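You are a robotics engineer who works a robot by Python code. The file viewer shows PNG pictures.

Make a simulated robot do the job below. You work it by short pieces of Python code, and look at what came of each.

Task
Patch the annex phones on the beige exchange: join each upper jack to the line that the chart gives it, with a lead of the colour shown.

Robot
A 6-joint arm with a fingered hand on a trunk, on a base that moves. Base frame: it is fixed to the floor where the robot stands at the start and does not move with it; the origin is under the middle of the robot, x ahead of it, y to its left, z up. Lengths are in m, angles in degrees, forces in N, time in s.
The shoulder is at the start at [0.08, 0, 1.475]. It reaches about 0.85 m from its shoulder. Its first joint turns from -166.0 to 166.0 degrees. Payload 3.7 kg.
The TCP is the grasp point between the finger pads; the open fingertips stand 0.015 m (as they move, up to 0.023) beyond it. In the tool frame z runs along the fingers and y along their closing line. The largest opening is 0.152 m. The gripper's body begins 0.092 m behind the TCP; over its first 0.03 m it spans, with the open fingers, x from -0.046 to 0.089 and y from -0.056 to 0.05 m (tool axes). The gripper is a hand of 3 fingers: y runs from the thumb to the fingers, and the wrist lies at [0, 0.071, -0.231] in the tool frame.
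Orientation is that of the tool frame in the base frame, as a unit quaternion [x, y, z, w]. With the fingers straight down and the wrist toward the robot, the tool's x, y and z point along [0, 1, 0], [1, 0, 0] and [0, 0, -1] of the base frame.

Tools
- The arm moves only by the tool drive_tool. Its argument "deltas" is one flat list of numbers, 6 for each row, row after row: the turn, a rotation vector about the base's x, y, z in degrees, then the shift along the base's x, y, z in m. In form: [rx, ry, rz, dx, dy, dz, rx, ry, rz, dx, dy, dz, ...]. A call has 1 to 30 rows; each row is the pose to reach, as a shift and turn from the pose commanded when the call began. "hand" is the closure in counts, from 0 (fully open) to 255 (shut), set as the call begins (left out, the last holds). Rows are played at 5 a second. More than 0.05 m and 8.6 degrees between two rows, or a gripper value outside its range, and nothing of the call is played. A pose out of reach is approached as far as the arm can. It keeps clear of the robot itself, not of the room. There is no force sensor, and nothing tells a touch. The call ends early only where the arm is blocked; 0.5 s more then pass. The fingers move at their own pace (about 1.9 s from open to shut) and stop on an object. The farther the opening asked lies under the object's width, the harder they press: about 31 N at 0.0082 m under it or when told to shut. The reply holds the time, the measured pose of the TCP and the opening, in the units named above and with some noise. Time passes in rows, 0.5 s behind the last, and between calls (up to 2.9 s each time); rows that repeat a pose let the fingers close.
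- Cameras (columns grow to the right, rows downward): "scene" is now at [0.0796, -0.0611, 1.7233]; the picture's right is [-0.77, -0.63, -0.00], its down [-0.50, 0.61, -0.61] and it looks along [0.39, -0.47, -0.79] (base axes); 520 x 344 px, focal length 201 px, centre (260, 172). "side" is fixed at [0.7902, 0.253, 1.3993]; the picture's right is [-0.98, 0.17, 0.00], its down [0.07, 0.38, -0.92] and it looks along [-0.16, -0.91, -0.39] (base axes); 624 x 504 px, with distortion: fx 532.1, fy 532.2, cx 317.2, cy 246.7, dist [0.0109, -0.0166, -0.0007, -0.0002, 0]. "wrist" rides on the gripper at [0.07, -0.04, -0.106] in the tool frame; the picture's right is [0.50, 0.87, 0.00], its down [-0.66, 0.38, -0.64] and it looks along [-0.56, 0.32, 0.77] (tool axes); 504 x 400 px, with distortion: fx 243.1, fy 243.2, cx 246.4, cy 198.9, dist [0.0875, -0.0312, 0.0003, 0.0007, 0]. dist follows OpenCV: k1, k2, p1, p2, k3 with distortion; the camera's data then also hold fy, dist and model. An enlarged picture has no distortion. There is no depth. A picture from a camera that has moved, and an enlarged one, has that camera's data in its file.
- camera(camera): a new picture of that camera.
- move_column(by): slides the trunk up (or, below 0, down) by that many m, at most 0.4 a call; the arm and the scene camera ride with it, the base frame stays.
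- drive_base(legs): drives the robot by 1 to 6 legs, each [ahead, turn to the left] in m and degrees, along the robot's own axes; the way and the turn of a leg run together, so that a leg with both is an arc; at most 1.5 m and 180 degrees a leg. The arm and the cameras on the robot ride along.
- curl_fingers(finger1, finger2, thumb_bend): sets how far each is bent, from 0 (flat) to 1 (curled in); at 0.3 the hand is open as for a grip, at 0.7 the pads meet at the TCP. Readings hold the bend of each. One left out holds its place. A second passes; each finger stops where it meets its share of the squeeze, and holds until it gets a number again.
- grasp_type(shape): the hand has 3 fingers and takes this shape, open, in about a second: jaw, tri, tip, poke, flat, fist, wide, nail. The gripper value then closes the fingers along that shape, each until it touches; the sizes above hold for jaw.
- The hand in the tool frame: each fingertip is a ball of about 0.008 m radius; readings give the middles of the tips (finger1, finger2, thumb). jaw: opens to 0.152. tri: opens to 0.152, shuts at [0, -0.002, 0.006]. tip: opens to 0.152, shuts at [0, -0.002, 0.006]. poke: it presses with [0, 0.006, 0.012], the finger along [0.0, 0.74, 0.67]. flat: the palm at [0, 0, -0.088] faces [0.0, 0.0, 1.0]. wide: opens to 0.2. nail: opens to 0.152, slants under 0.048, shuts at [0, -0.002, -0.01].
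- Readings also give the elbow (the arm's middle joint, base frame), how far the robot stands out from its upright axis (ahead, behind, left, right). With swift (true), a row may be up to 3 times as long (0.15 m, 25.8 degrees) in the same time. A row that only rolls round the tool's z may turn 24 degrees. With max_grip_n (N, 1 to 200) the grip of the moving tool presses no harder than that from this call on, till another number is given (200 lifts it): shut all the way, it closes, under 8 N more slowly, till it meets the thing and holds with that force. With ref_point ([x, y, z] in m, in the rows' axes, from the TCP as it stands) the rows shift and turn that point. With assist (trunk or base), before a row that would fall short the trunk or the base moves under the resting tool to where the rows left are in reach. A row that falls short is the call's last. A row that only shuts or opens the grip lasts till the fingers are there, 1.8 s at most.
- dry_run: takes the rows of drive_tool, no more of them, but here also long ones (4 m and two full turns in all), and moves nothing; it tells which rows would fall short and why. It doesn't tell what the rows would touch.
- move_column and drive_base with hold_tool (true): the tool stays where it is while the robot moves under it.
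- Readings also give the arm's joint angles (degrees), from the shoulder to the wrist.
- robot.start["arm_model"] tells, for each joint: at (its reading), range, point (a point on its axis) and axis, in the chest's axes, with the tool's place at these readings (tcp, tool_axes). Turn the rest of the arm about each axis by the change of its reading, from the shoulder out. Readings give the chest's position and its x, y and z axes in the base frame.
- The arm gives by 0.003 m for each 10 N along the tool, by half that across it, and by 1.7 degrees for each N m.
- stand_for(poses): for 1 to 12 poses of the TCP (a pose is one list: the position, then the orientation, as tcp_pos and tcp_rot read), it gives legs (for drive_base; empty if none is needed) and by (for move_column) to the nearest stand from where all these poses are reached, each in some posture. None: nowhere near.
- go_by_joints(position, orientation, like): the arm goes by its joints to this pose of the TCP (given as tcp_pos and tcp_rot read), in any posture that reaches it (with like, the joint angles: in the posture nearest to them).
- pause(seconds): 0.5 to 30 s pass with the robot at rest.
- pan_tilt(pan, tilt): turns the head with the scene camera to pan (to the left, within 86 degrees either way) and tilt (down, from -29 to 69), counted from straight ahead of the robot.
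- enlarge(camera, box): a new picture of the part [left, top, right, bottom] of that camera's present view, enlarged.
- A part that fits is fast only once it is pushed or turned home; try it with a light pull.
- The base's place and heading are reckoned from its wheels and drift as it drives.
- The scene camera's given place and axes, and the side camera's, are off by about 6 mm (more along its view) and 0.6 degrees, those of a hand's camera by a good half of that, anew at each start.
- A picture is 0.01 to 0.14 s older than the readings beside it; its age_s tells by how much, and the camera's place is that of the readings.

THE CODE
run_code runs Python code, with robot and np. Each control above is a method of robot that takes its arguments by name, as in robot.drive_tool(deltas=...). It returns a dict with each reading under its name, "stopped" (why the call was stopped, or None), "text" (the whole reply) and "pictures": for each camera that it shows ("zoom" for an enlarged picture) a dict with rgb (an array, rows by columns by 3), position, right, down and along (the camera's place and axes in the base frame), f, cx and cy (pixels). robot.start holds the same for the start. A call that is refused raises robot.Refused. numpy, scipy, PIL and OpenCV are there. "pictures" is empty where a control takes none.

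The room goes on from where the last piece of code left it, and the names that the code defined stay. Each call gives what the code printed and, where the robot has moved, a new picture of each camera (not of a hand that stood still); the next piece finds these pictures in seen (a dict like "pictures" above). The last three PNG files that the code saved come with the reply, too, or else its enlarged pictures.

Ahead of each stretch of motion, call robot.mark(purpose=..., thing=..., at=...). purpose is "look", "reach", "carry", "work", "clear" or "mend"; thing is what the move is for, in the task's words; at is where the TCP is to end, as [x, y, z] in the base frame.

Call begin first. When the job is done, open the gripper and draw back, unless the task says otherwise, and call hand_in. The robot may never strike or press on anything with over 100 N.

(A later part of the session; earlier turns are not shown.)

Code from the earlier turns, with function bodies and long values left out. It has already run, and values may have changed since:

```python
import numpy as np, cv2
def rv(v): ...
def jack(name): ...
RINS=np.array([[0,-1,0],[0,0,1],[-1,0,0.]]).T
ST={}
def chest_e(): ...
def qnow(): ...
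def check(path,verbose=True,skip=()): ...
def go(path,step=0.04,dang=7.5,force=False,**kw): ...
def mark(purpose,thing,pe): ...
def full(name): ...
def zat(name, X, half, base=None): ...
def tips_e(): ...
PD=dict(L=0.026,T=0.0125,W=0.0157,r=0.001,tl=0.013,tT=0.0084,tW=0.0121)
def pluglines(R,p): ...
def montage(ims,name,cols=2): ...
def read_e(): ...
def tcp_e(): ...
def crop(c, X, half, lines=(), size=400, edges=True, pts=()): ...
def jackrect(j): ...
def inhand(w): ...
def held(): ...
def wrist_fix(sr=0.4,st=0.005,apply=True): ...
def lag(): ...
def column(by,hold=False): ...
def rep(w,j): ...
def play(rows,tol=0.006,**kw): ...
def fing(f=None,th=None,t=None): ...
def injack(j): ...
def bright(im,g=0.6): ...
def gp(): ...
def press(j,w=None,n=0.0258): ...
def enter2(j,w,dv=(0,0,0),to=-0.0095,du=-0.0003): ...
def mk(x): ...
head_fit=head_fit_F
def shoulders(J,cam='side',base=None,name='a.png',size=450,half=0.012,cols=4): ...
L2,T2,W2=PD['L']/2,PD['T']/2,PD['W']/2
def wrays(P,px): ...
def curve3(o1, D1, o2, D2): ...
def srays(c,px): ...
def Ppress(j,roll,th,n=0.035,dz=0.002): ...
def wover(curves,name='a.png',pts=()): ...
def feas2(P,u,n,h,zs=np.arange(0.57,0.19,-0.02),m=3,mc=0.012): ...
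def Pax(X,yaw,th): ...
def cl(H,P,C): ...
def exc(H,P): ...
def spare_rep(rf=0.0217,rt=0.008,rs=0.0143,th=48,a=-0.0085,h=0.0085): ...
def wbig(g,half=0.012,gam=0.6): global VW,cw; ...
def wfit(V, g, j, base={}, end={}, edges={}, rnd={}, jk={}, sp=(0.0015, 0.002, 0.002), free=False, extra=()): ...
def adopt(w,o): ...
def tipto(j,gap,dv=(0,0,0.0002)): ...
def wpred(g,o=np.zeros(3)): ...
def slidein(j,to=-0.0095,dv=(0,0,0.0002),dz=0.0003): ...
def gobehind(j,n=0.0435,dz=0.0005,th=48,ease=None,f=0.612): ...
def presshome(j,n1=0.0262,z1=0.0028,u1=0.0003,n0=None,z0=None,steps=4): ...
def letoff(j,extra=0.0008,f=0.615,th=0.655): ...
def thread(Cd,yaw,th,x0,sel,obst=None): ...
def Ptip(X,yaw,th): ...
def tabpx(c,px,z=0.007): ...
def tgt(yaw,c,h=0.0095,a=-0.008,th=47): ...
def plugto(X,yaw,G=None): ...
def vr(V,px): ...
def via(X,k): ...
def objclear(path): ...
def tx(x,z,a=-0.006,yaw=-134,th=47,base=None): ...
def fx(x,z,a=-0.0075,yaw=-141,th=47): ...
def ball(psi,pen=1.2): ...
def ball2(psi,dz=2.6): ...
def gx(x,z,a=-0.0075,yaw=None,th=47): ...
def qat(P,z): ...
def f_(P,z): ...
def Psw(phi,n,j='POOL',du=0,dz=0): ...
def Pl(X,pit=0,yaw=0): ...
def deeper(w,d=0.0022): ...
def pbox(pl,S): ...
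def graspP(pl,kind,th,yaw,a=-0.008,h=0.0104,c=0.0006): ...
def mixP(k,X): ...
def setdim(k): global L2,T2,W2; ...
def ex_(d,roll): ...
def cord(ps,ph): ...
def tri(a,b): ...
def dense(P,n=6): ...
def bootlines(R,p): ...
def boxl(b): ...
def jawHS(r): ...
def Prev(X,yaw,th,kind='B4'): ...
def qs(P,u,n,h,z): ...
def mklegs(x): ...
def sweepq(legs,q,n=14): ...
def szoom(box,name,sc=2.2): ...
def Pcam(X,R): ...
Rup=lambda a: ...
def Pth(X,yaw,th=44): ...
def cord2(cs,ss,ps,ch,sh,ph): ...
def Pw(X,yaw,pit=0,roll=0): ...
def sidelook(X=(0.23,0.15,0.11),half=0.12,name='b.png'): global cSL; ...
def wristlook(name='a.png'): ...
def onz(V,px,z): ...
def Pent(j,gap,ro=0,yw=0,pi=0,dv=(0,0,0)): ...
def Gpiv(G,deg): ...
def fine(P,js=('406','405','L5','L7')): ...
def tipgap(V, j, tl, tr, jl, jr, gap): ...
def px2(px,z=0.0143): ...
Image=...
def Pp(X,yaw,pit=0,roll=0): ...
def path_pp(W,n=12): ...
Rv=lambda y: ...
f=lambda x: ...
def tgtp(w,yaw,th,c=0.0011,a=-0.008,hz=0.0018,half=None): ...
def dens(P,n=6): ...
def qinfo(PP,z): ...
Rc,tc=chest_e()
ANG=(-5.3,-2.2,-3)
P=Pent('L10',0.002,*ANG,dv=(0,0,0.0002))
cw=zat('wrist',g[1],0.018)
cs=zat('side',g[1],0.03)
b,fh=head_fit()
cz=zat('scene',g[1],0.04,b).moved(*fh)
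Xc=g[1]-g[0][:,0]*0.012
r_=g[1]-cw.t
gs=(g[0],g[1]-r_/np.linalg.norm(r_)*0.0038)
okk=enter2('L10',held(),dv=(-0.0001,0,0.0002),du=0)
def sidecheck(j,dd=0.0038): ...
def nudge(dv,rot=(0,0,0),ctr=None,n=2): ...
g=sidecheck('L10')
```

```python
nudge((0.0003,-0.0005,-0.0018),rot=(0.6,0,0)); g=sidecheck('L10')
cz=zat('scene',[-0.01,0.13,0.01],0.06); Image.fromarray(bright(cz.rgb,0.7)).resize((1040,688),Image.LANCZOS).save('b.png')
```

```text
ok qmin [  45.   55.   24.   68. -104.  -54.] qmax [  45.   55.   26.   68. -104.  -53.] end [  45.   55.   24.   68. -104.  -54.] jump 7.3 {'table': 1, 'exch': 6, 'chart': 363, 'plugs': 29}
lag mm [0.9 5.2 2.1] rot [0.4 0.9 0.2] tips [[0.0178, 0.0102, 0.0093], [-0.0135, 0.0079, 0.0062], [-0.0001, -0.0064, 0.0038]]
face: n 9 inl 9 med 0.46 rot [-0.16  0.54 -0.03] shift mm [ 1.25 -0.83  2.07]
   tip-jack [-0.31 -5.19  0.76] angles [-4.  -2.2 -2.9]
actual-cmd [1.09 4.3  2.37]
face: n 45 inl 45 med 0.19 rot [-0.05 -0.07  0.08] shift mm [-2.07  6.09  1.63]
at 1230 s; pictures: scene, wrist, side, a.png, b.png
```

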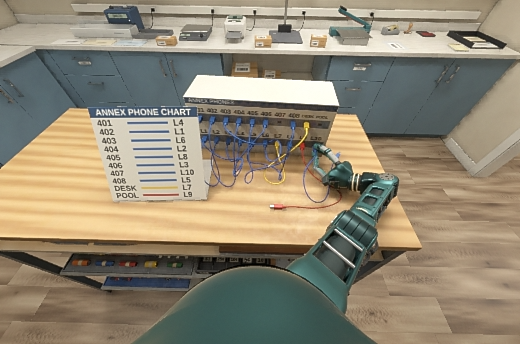

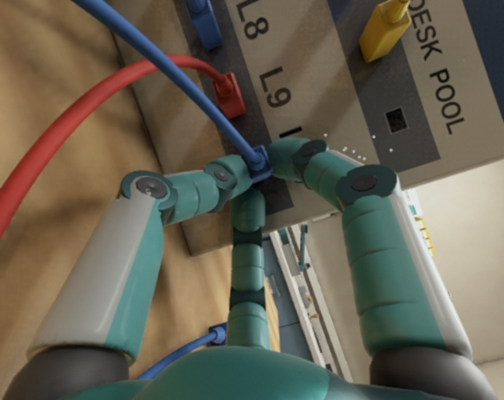

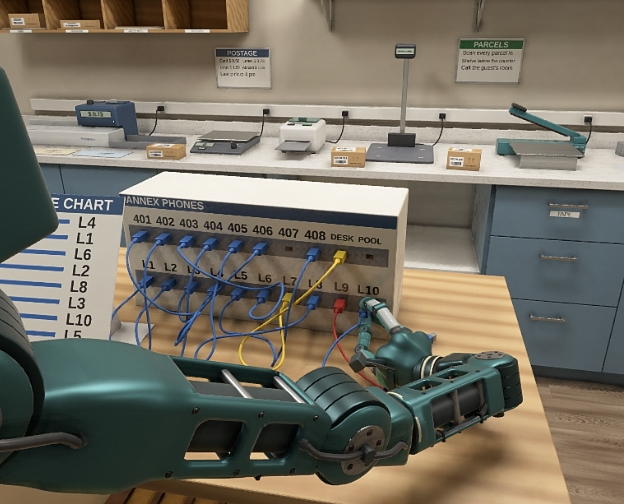

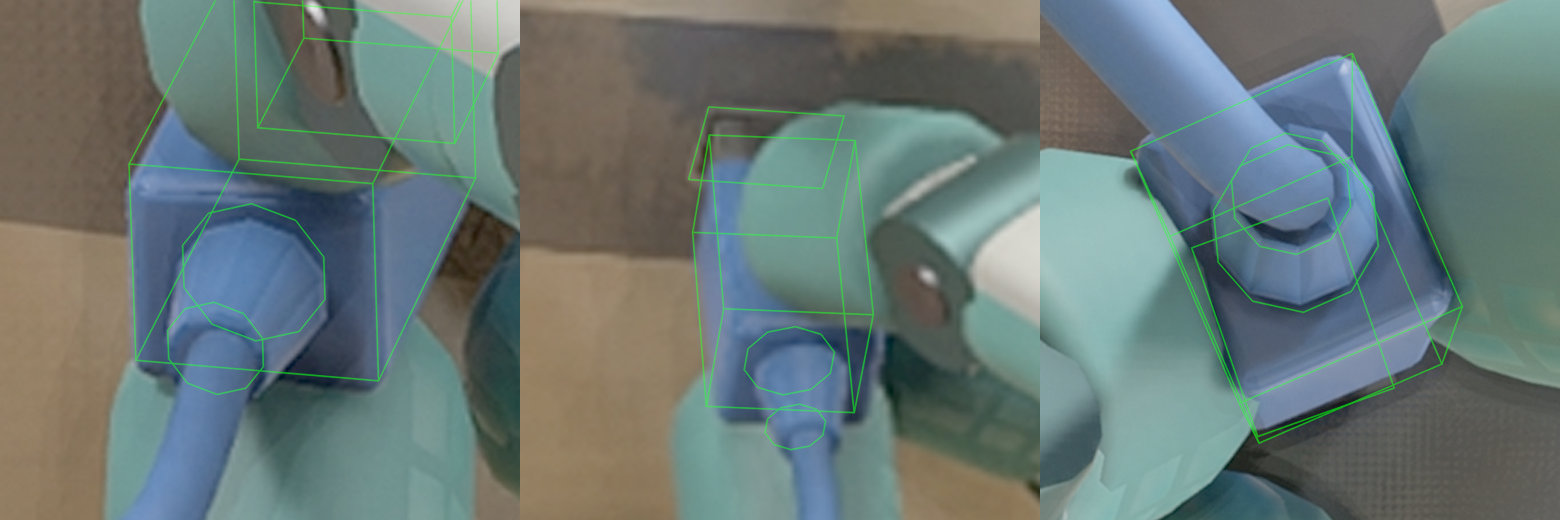

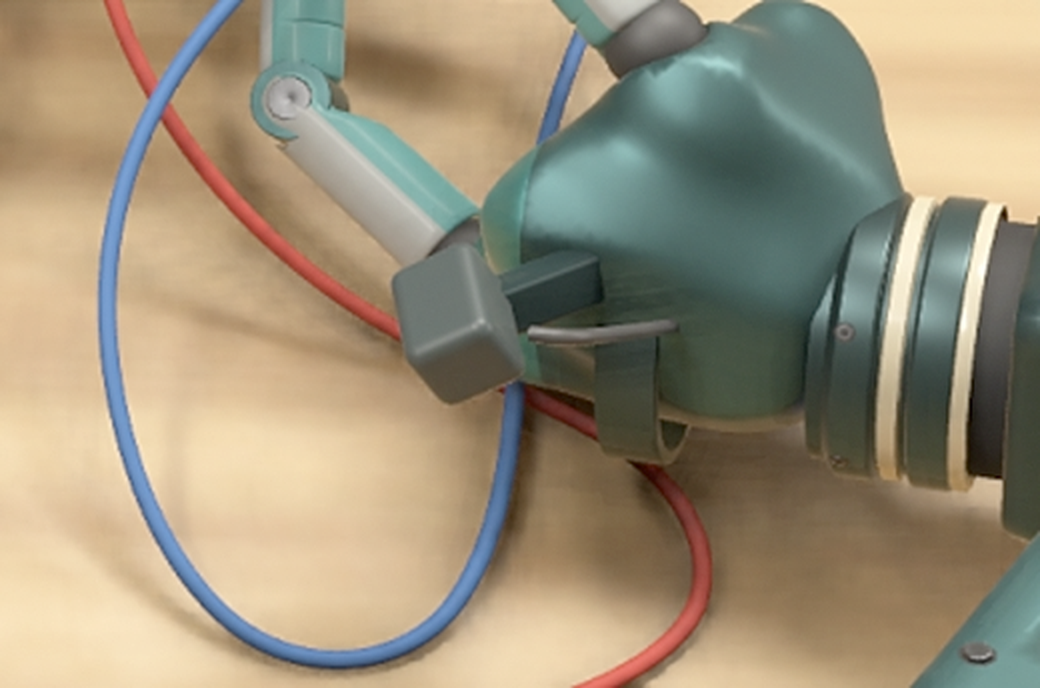

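```python
mark('mend',ST['what']+' into jack L10',tcp_e()[0])
p,R=tcp_e(); Ract=read_e()[1]; play([(p+[0.0009,0.0040,0.0023],rv(RINS@np.radians([-0.8,0,0]))@R)],tol=0.014); lag()
fing(f=0.622,th=0.686); print(ST['r']['bend'],ST['r']['fingertips']); ST['cmd']=tcp_e(); wrist_fix(sr=0.3,st=0.003)
p,R=tcp_e(); wj=(RINS,jack('L10')+[0,L2+PD['tl']-0.0042,0])
print('tips in plug',(((tips_e()-wj[1])@RINS)*1e3).round(1).tolist())
ln=R@(np.array([0.0157,0.0094,0.0083])-[0,-0.0092,0.0065]); ln=RINS.T@ln; print('line',ln.round(4),'roll',np.degrees(np.arctan2(ln[2],ln[1])).round(1),'pitch',np.degrees(np.arctan2(-ln[0],ln[1])).round(1))
def look3(j,g,dd=0.0038,half=0.015):
    cw=zat('wrist',g[1],0.018); cs=zat('side',g[1],0.03); b,fh=head_fit(verbose=False); cz=zat('scene',g[1],0.04,b).moved(*fh); Xc=g[1]-g[0][:,0]*0.012
    r_=g[1]-cw.t; gs=(g[0],g[1]-r_/np.linalg.norm(r_)*dd)
    montage([bright(crop(cs,Xc,half,pluglines(*g)+bootlines(*g),size=520,edges=False),0.6),bright(crop(cz,g[1]+g[0][:,0]*0.002,0.026,pluglines(*g)[:12]+bootlines(*g)+jackrect(j),size=520,edges=False),0.6),bright(crop(cw,g[1]-g[0][:,0]*0.003,0.015,pluglines(*gs)[:12]+bootlines(*gs)+jackrect(j),size=520,edges=False),0.6)],'a.png',cols=3)
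look3('L10',wj)
```

```text
lag mm [-0.1 -0.   0. ] rot [0.9 0.3 0.2] tips [[0.0178, 0.0102, 0.0093], [-0.0135, 0.0079, 0.0062], [0.0003, -0.0054, 0.0051]]
[0.63, 0.66, 0.68] [[0.0178, 0.0102, 0.0093], [-0.0135, 0.0079, 0.0062], [0.0, -0.0111, 0.0047]]
face: n 9 inl 9 med 0.52 rot [-0.05  0.14 -0.05] shift mm [ 1.2  -1.89 -0.09]
tips in plug [[-5.3, 15.1, -0.5], [6.3, -10.1, 14.5], [-8.8, -12.6, -3.1]]
line [0.0013 0.0241 0.0036] roll 8.5 pitch -3.0
at 1232 s; pictures: scene, wrist, side, a.png
```

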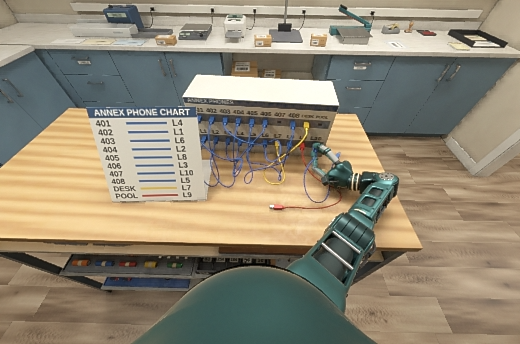

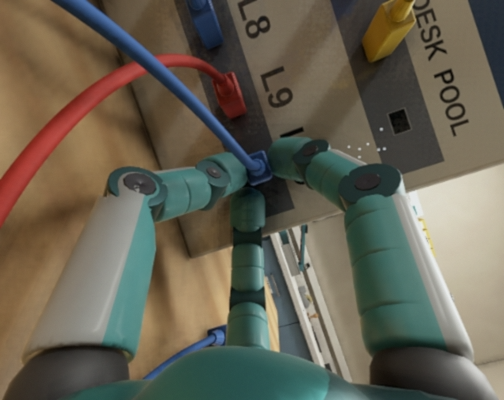

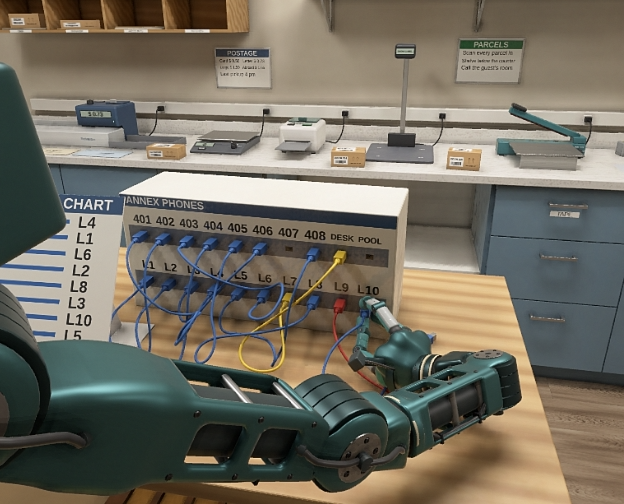

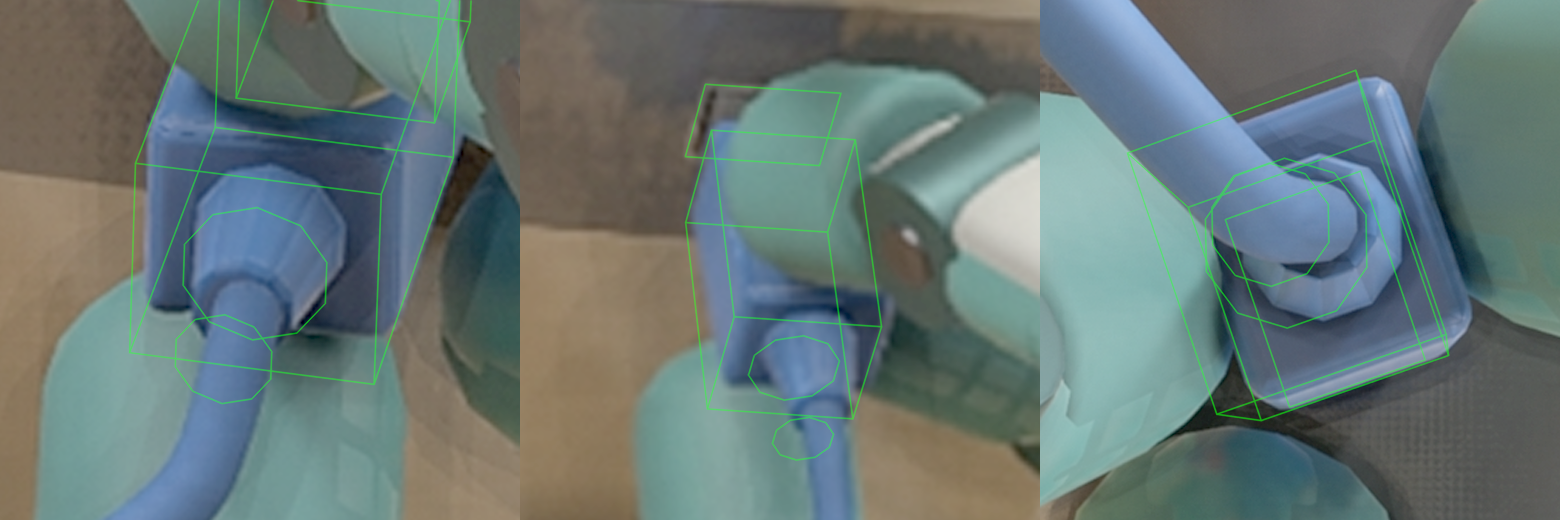

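```python
wj=(RINS,jack('L10')+[0,L2+PD['tl']-0.0057,0]); c0=wj[1]+[0,0.007,0.001]
nudge((-0.0022,0,-0.0006),rot=(-7.5,0,0.8),ctr=c0); print('tips in plug',(((tips_e()-wj[1])@RINS)*1e3).round(1).tolist())
fing(f=0.74); T=np.array(ST['r']['fingertips']); print(ST['r']['bend'],T.tolist(),round(1e3*np.linalg.norm(T[0]-T[2]),1)); print('tips in plug',(((tips_e()-wj[1])@RINS)*1e3).round(1).tolist())
inhand(wj); mark('work',ST['what']+' into jack L10',tcp_e()[0]+[0,-0.005,0]); nudge((0,-0.0055,0),n=2); g=sidecheck('L10')
```

```text
ok qmin [  45.   49.   40.   64. -106.  -47.] qmax [  45.   50.   43.   67. -106.  -47.] end [  45.   49.   43.   64. -106.  -47.] jump 3.8 {'table': 7, 'exch': 8, 'chart': 361, 'plugs': 29}
lag mm [-0.3 -0.4 -0.9] rot [-0.  -0.7  0.2] tips [[0.0167, 0.0098, 0.008], [-0.0135, 0.0079, 0.0062], [-0.0001, -0.0105, 0.0061]]
tips in plug [[-7.6, 13.3, 1.1], [4.9, -8.5, 18.0], [-8.7, -13.1, 0.4]]
[0.65, 0.66, 0.69] [[0.0142, 0.0086, 0.0081], [-0.0135, 0.0079, 0.0062], [0.0001, -0.0111, 0.0071]] 24.2
tips in plug [[-6.8, 10.7, 1.7], [4.9, -8.5, 18.0], [-8.3, -13.4, -0.7]]
ok qmin [  45.   50.   41.   64. -106.  -48.] qmax [  45.   51.   43.   64. -105.  -47.] end [  45.   51.   41.   64. -105.  -48.] jump 1.5 {'table': 9, 'exch': 2, 'chart': 361, 'plugs': 30}
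lag mm [ 0.1  4.8 -1. ] rot [-0.2 -1.   0.5] tips [[0.0142, 0.0086, 0.0081], [-0.0135, 0.0079, 0.0062], [0.0001, -0.0111, 0.0071]]
face: n 7 inl 7 med 0.22 rot [-0.09 -0.83  0.22] shift mm [-0.79  1.08 -0.91]
   tip-jack [-0.11 -5.31 -0.44] angles [0.8 0.2 0.1]
actual-cmd [-0.16  5.84 -0.64]
face: n 45 inl 45 med 0.18 rot [-0.06 -0.08  0.08] shift mm [-1.32  5.82  1.73]
at 1235 s; pictures: scene, wrist, side, a.png
```

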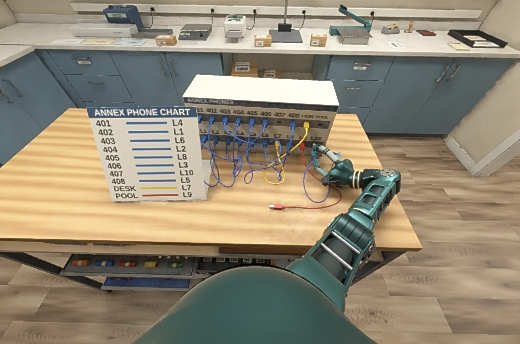

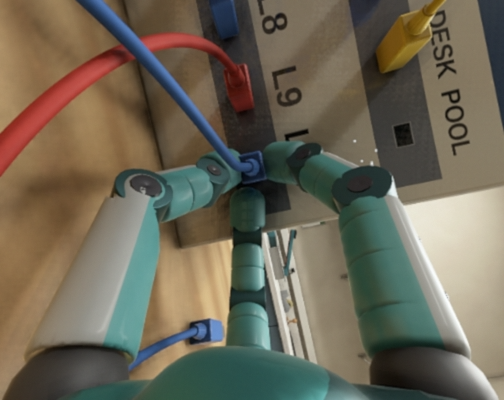

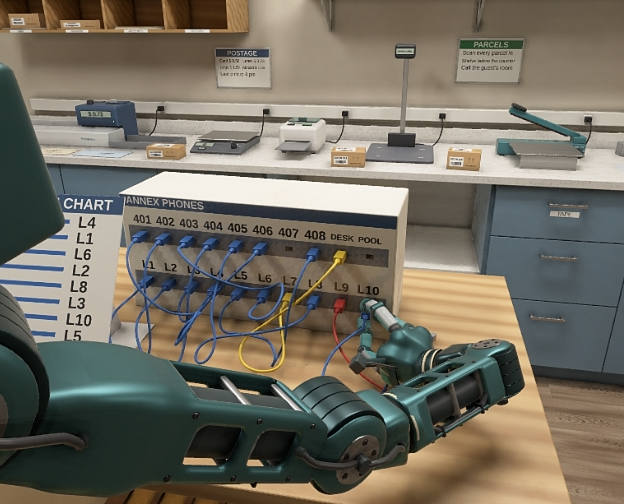

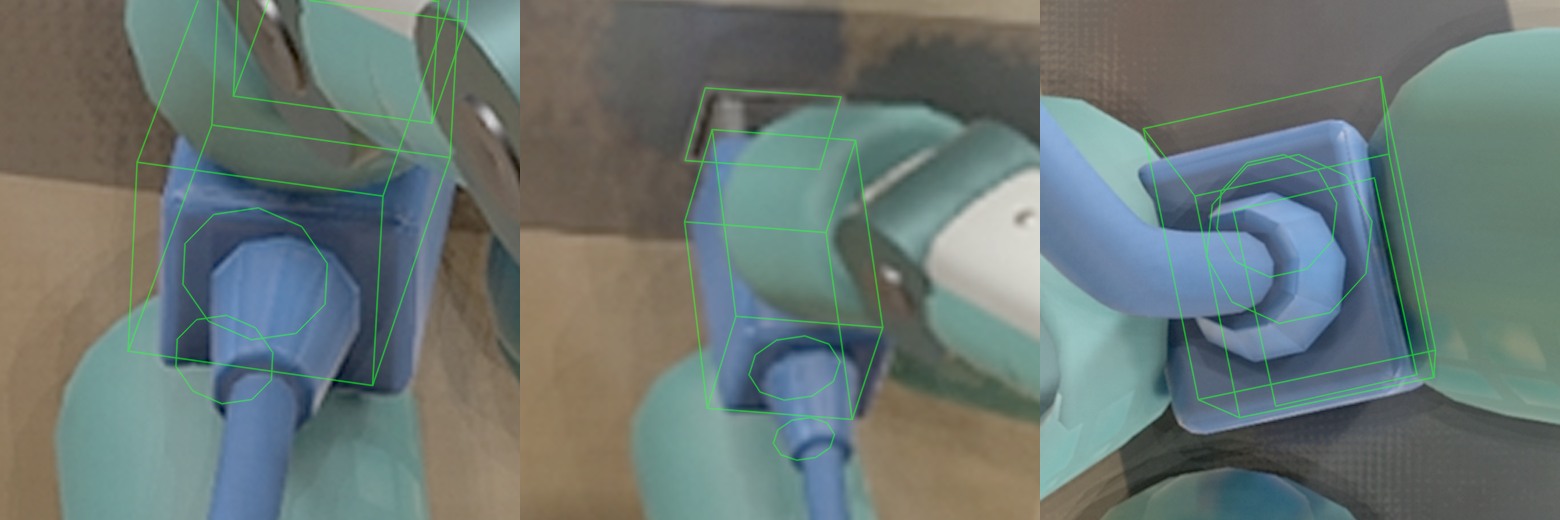

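```python
nudge((0.0024,0,0.0017),n=2); g=sidecheck('L10')
```

```text
ok qmin [  45.   50.   42.   64. -106.  -47.] qmax [  45.   50.   43.   64. -105.  -47.] end [  45.   50.   43.   64. -106.  -47.] jump 1.9 {'table': 10, 'exch': 2, 'chart': 360, 'plugs': 27}
lag mm [-0.9  3.6 -0.2] rot [-0.2 -0.7  0.3] tips [[0.0146, 0.0083, 0.0082], [-0.0135, 0.0079, 0.0062], [0.0001, -0.0111, 0.0071]]
face: n 7 inl 7 med 0.26 rot [-0.08 -0.77  0.15] shift mm [-1.6   1.44 -0.83]
   tip-jack [ 1.28 -6.16  1.29] angles [0.8 0.1 0.1]
actual-cmd [-1.13  5.01 -0.59]
face: n 45 inl 45 med 0.2 rot [-0.05 -0.08  0.08] shift mm [-1.35  5.72  2.09]
at 1236 s; pictures: scene, wrist, side, a.png
```

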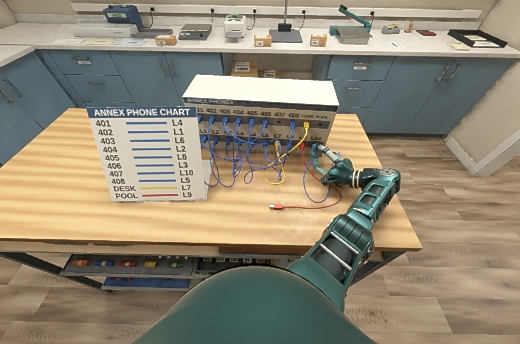

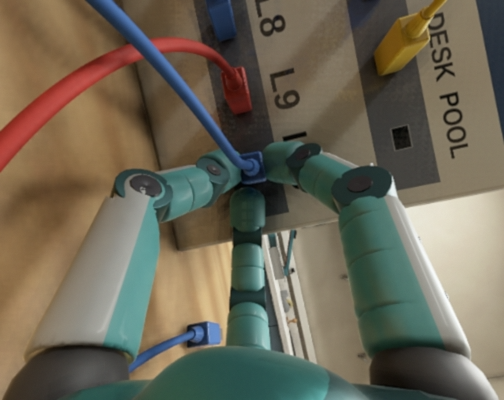

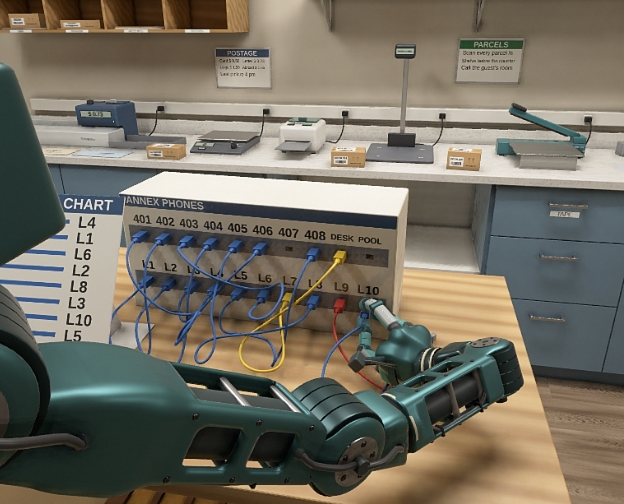

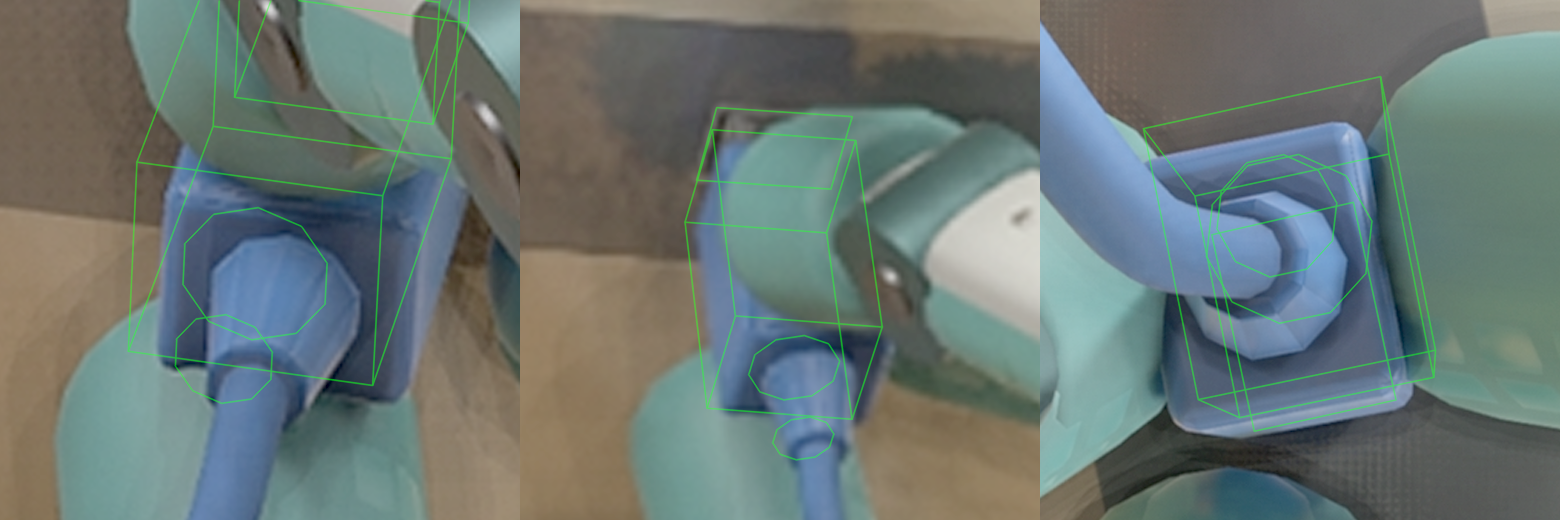

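```python
p,R=tcp_e(); play([(p+[-0.0005,0.0034,0],R)],tol=0.012); fing(f=0.61,th=0.67); wrist_fix(sr=0.5,st=0.003)
p,R=tcp_e(); a=p+R@gp(); b_=jack('L10')+[-0.0003,0.0425,0]; print('gp now',((a-jack('L10'))*1e3).round(1))
mark('work',ST['what']+': press home in L10',b_-R@gp()+[0,-0.009,0])
rows=[(a+(b_-a)*np.array([s*s,s,s*s])-R@gp(),R) for s in (0.55,1)]; check(rows); play(rows); lag(); wrist_fix(sr=0.4,st=0.003)
p,R=tcp_e(); print('gp',((p+R@gp()-jack('L10'))*1e3).round(1)); wj=(RINS,jack('L10')+[0,L2+PD['tl']-0.0063,0]); look3('L10',wj,dd=0.0038)
```

```text
face: n 7 inl 7 med 0.21 rot [-0.14 -0.87  0.15] shift mm [-0.76  1.68 -1.22]
gp now [-0.5 27.7 -1.9]
ok qmin [  46.   46.   48.   65. -109.  -45.] qmax [  46.   47.   51.   66. -108.  -43.] end [  46.   46.   51.   66. -109.  -43.] jump 4.7 {'table': 9, 'exch': 15, 'chart': 358, 'plugs': 27}
lag mm [ 0.1 -0.3 -0.9] rot [ 0.1  0.1 -0. ] tips [[0.0225, 0.0126, 0.0074], [-0.0135, 0.0079, 0.0062], [0.0003, -0.0138, 0.0055]]
face: n 8 inl 8 med 0.27 rot [ 0.02 -0.    0.06] shift mm [ 0.54 -0.36 -0.23]
gp [ 0.4 42.2 -0.3]
at 1238 s; pictures: scene, wrist, side, a.png
```

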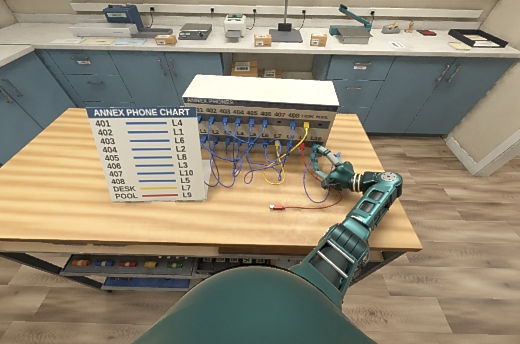

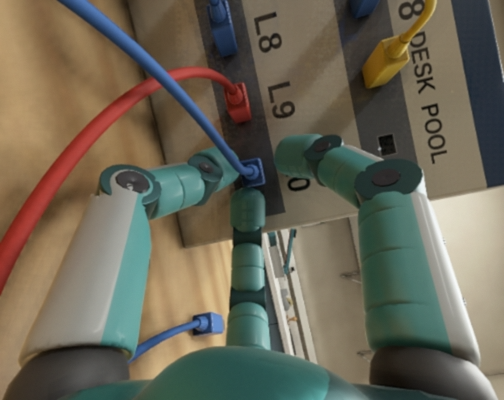

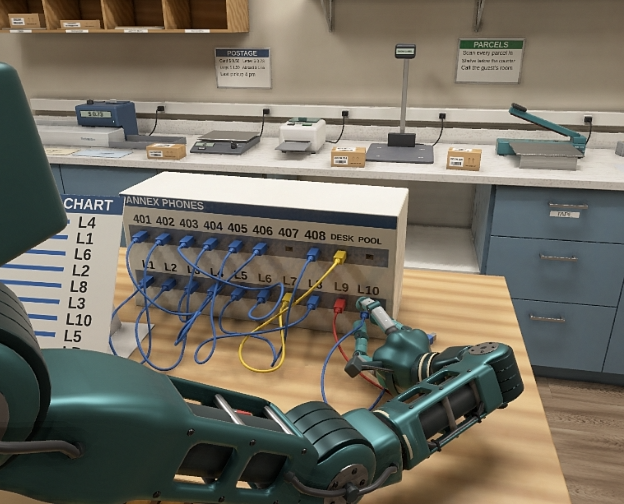

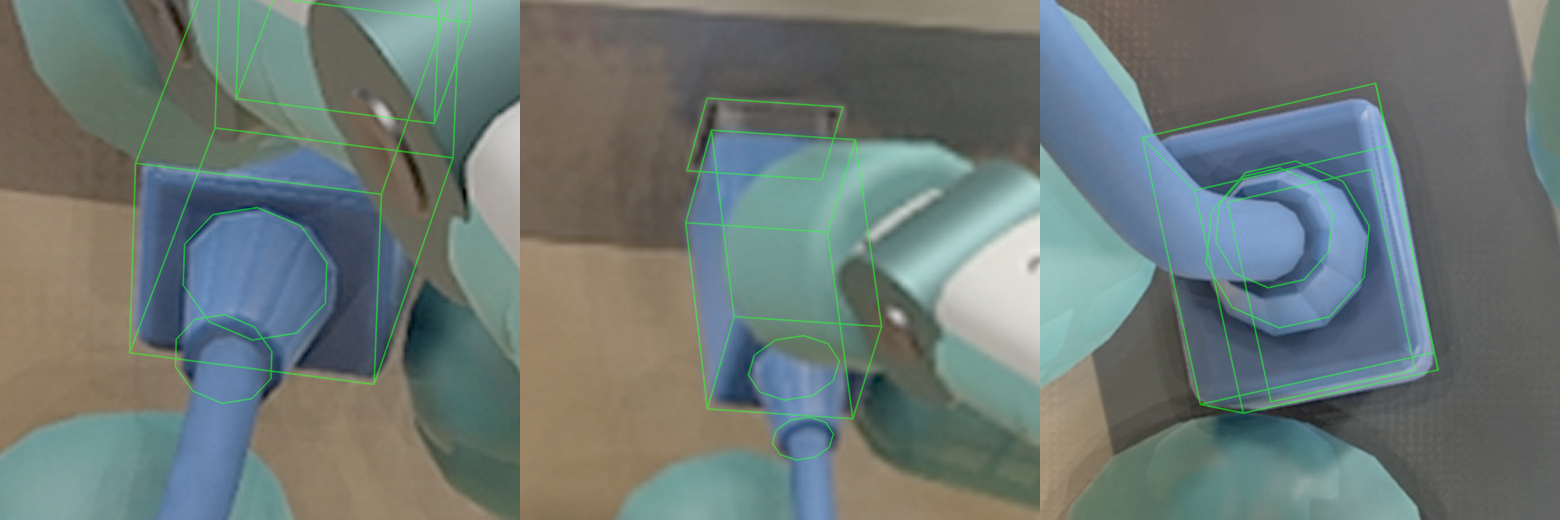

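```python
press('L10'); 
def pl3(j):
    cmd0=ST['cmd']; tb0=ST['tbe'].copy(); ST['cmd']=read_e(); wrist_fix(sr=0.5,st=0.003); p,R=tcp_e(); print('gp-jack',((p+R@gp()-jack(j))*1e3).round(1),'cmd',((cmd0[0]+cmd0[1]@gp()-jack(j))*1e3).round(1)); ST['act']=ST['cmd']
    look3(j,injack(j)); ST['cmd']=cmd0; ST['tbe']=tb0
pl3('L10')
```

```text
lag mm [-0.5  0.1 -0.1] rot [-0.1  0.6 -0.1] tips [[0.0101, 0.0049, 0.0064], [-0.0135, 0.0079, 0.0065], [0.0, -0.0102, 0.0045]]
ok qmin [  45.   47.   42.   65. -108.  -47.] qmax [  46.   50.   48.   66. -106.  -44.] end [  45.   50.   42.   65. -106.  -47.] jump 2.9 {'table': 12, 'exch': 5, 'chart': 359, 'plugs': 30}
lag mm [-0.6  7.7  0.3] rot [0.  0.6 0.6] tips [[0.0091, 0.0043, 0.006], [-0.0135, 0.0079, 0.0065], [0.0002, -0.0098, 0.0082]]
face: n 10 inl 10 med 0.24 rot [-0.01 -0.06  0.15] shift mm [ 0.14  1.   -0.39]
gp-jack [-1.5 34.6  0.6] cmd [-1.4 25.8  0.7]
at 1241 s; pictures: scene, wrist, side, a.png
```

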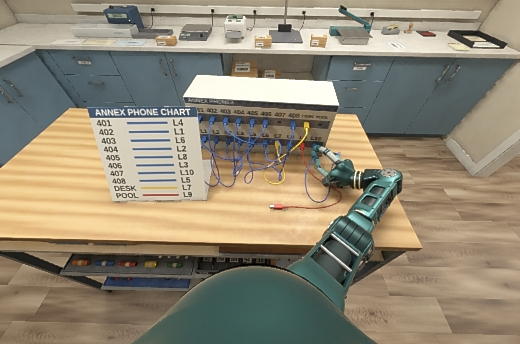

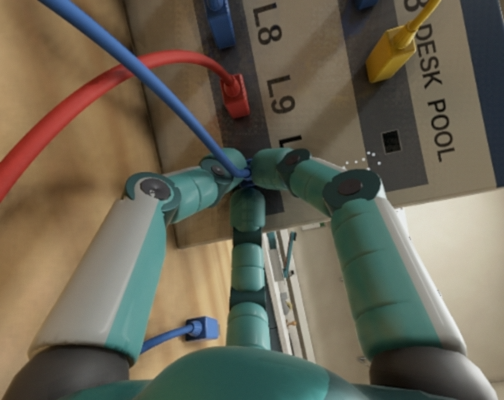

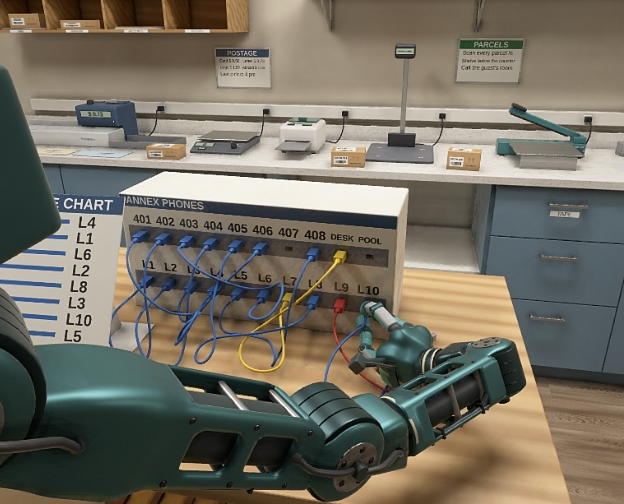

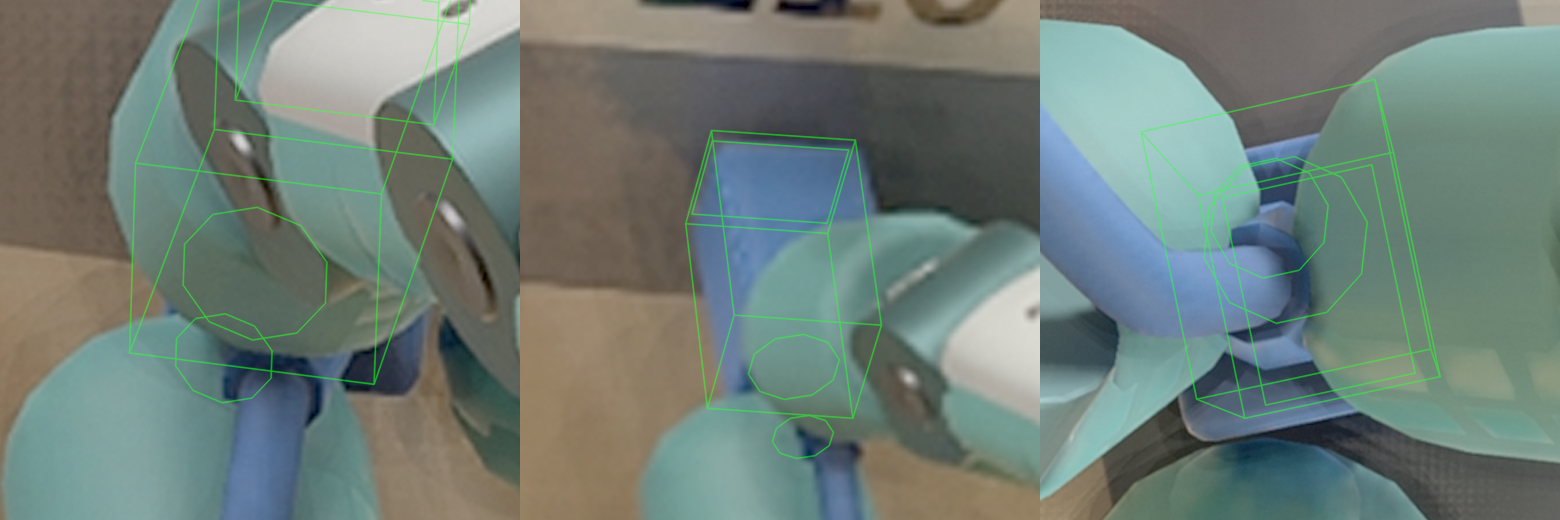

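```python
p,R=tcp_e(); play([(p+[0.002,0,0],R),(p+[0.0038,-0.0003,0],R)],tol=0.014); lag(); pl3('L10')
```

```text
lag mm [-2.2  7.5  2.2] rot [-0.2  0.5  0.2] tips [[0.0093, 0.0048, 0.0057], [-0.0135, 0.0079, 0.0065], [0.0001, -0.0099, 0.0068]]
face: n 10 inl 10 med 0.23 rot [-0.05 -0.04  0.11] shift mm [ 0.01  0.22 -0.32]
gp-jack [ 0.5 33.3  2.6] cmd [ 2.4 25.5  0.7]
at 1242 s; pictures: scene, wrist, side, a.png
```

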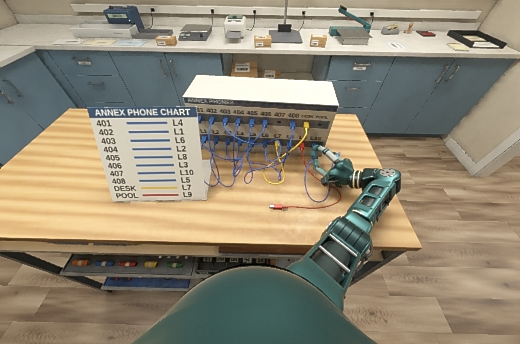

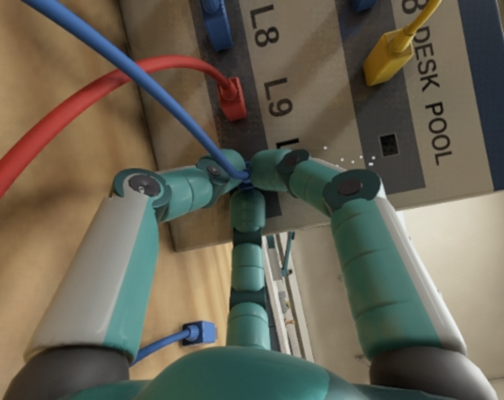

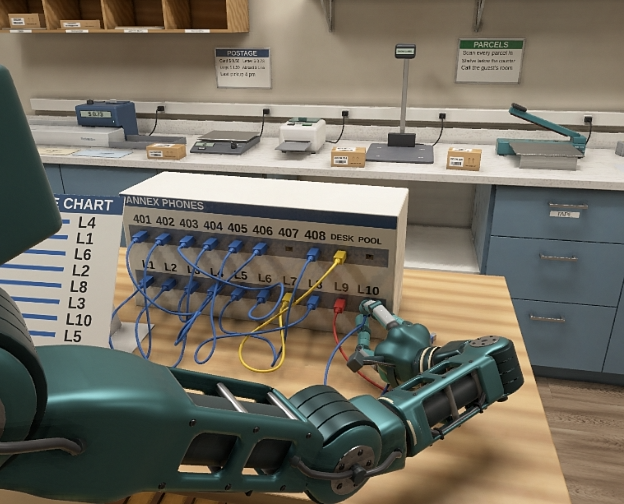

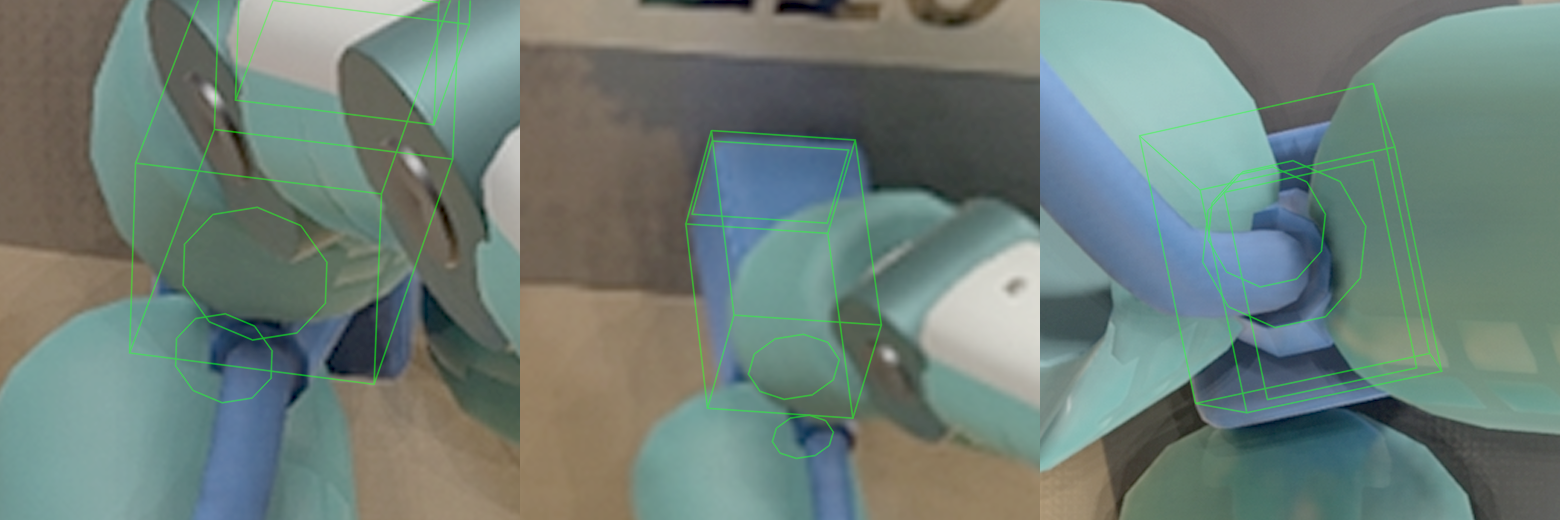

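```python
p,R=tcp_e(); play([(p+[0.0015,0,-0.0005],R)],tol=0.014); lag(); ST['act']=(ST['act'][0]+[0.0005,0,-0.0003],ST['act'][1])
letoff('L10',extra=0.0003,f=0.60,th=0.66)
p,R=tcp_e(); c0=p+R@gp(); rows=[]
for dv,ro in (((-0.012,0.006,0.001),2),((-0.028,0.018,0.006),7),((-0.042,0.03,0.02),14)):
    Q=rv(RINS@np.radians([-ro,0,0])); rows.append((c0+np.array(dv)+Q@(p-c0),Q@R))
ok,_=check(rows)
if ok: play(rows); lag()
b,fh=head_fit(); hb=b.moved(*fh); sidefull=full('side')
shoulders(['L10','L9','L5','L6'],'side',sidefull,name='a.png',size=380); shoulders(['L10','L9','L5','L6'],'scene',hb,name='b.png',size=380)
```

```text
lag mm [-1.9  6.9  2.3] rot [-0.2  0.5  0.2] tips [[0.0093, 0.0048, 0.0057], [-0.0143, 0.0075, 0.0056], [0.0004, -0.0104, 0.0074]]
lag mm [0.  0.9 0.2] rot [-0.1  0.6 -0.1] tips [[0.0093, 0.0048, 0.0057], [-0.0147, 0.0079, 0.0048], [-0.0003, -0.0097, 0.0072]]
LIMIT qmin [  46.   48.   48.   57. -115.  -45.] qmax [  50.   48.   61.   64. -109.  -43.] end [  50.   48.   61.   57. -115.  -43.] jump 8.0 {'table': 12, 'exch': 20, 'chart': 363, 'plugs': 2}
face: n 45 inl 45 med 0.19 rot [-0.05 -0.08  0.08] shift mm [-1.75  5.77  1.78]
at 1244 s; pictures: scene, wrist, side, a.png, b.png
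```

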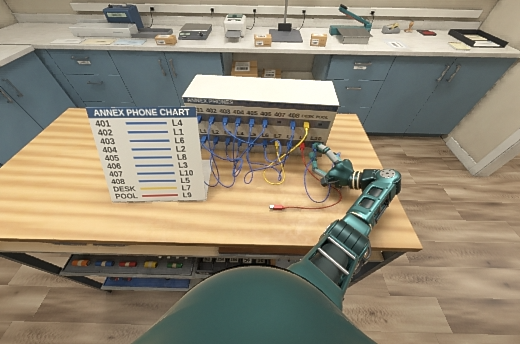

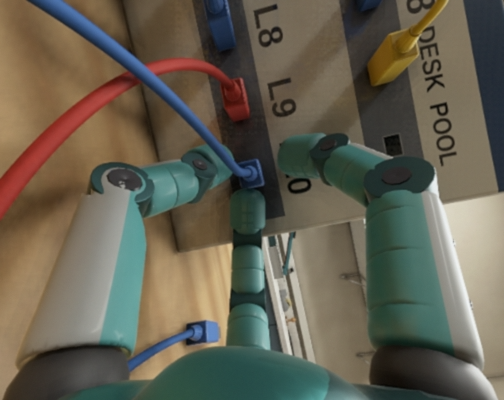

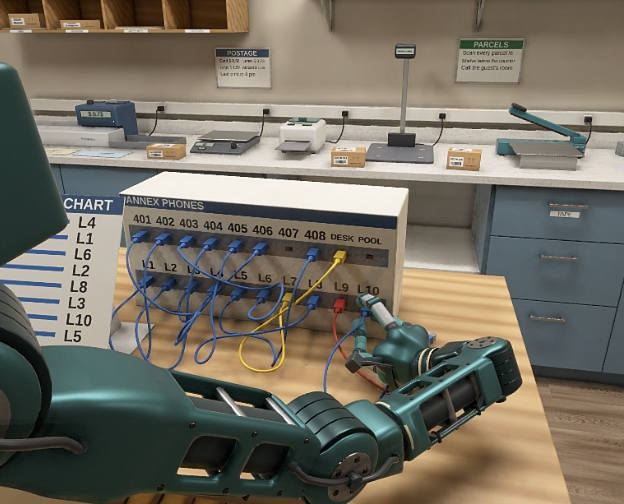

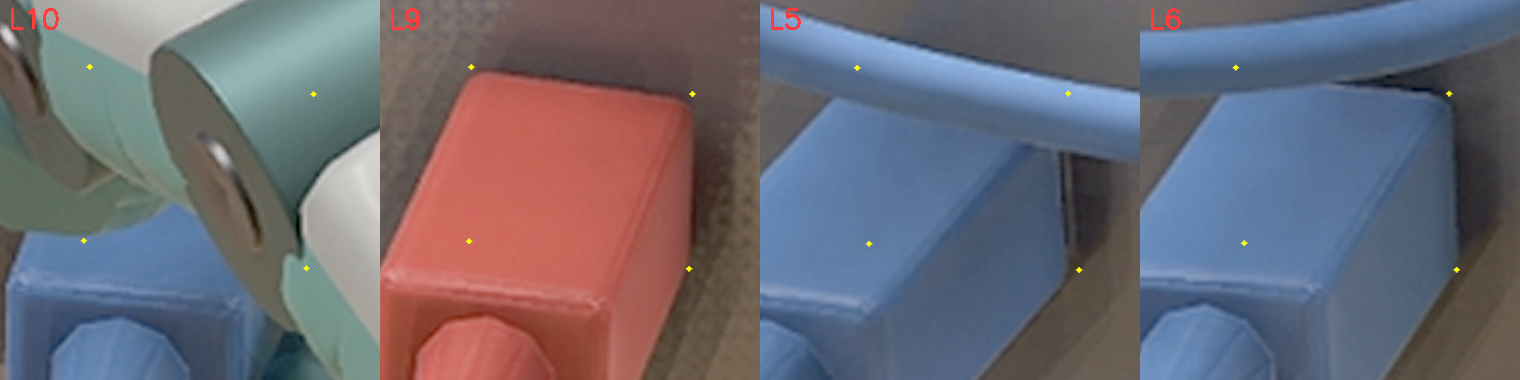

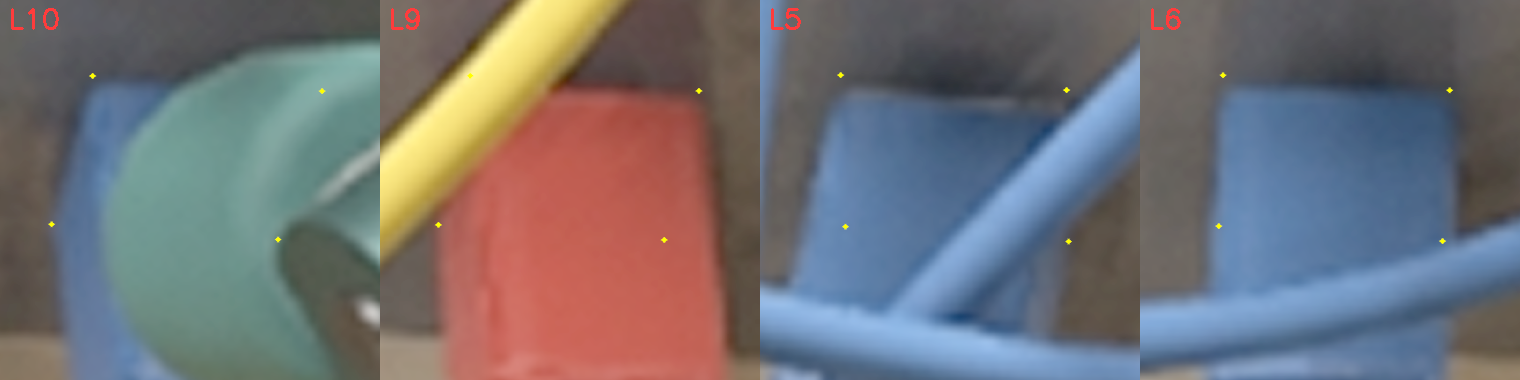

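```python
p,R=tcp_e(); c0=p+R@gp(); rows=[]
for dv,ro,yw in (((-0.012,0.005,0.001),1,0),((-0.028,0.012,0.005),3,1),((-0.042,0.018,0.016),5,2)):
    Q=rv(RINS@np.radians([-ro,yw,0])); rows.append((c0+np.array(dv)+Q@(p-c0),Q@R))
ok,_=check(rows)
if ok:
    play(rows); lag(); column(0.185); print(chest_e()[1],qnow().round())
    b,fh=head_fit(); hb=b.moved(*fh); sidefull=full('side')
    shoulders(['L10','L9','L5','L8'],'side',sidefull,name='b.png',size=380)
    cz=zat('scene',[-0.02,0.1,0.0],0.15,b).moved(*fh); cs=zat('side',[-0.02,0.1,0.02],0.1); cw=zat('wrist',[-0.06,0.055,0.007],0.05)
    montage([cv2.resize(cz.rgb,(780,516)),cv2.resize(cs.rgb,(639,516))],'a.png')
```

```text
ok qmin [  46.   48.   42.   60. -112.  -50.] qmax [  49.   53.   47.   65. -109.  -45.] end [  49.   53.   42.   60. -112.  -50.] jump 3.1 {'table': 12, 'exch': 19, 'chart': 364, 'plugs': 2}
lag mm [-0.2  0.5  1.6] rot [0.2 0.3 0.1] tips [[0.0246, 0.0141, 0.0063], [-0.0145, 0.0078, 0.0069], [0.0007, -0.0167, 0.0064]]
[0.1914 0.6808 0.4969] [  49.   53.   43.   60. -112.  -49.]
face: n 61 inl 61 med 0.2 rot [-0.07 -0.09  0.09] shift mm [-1.96  6.08  0.92]
at 1248 s; pictures: scene, wrist, side, b.png, a.png
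```

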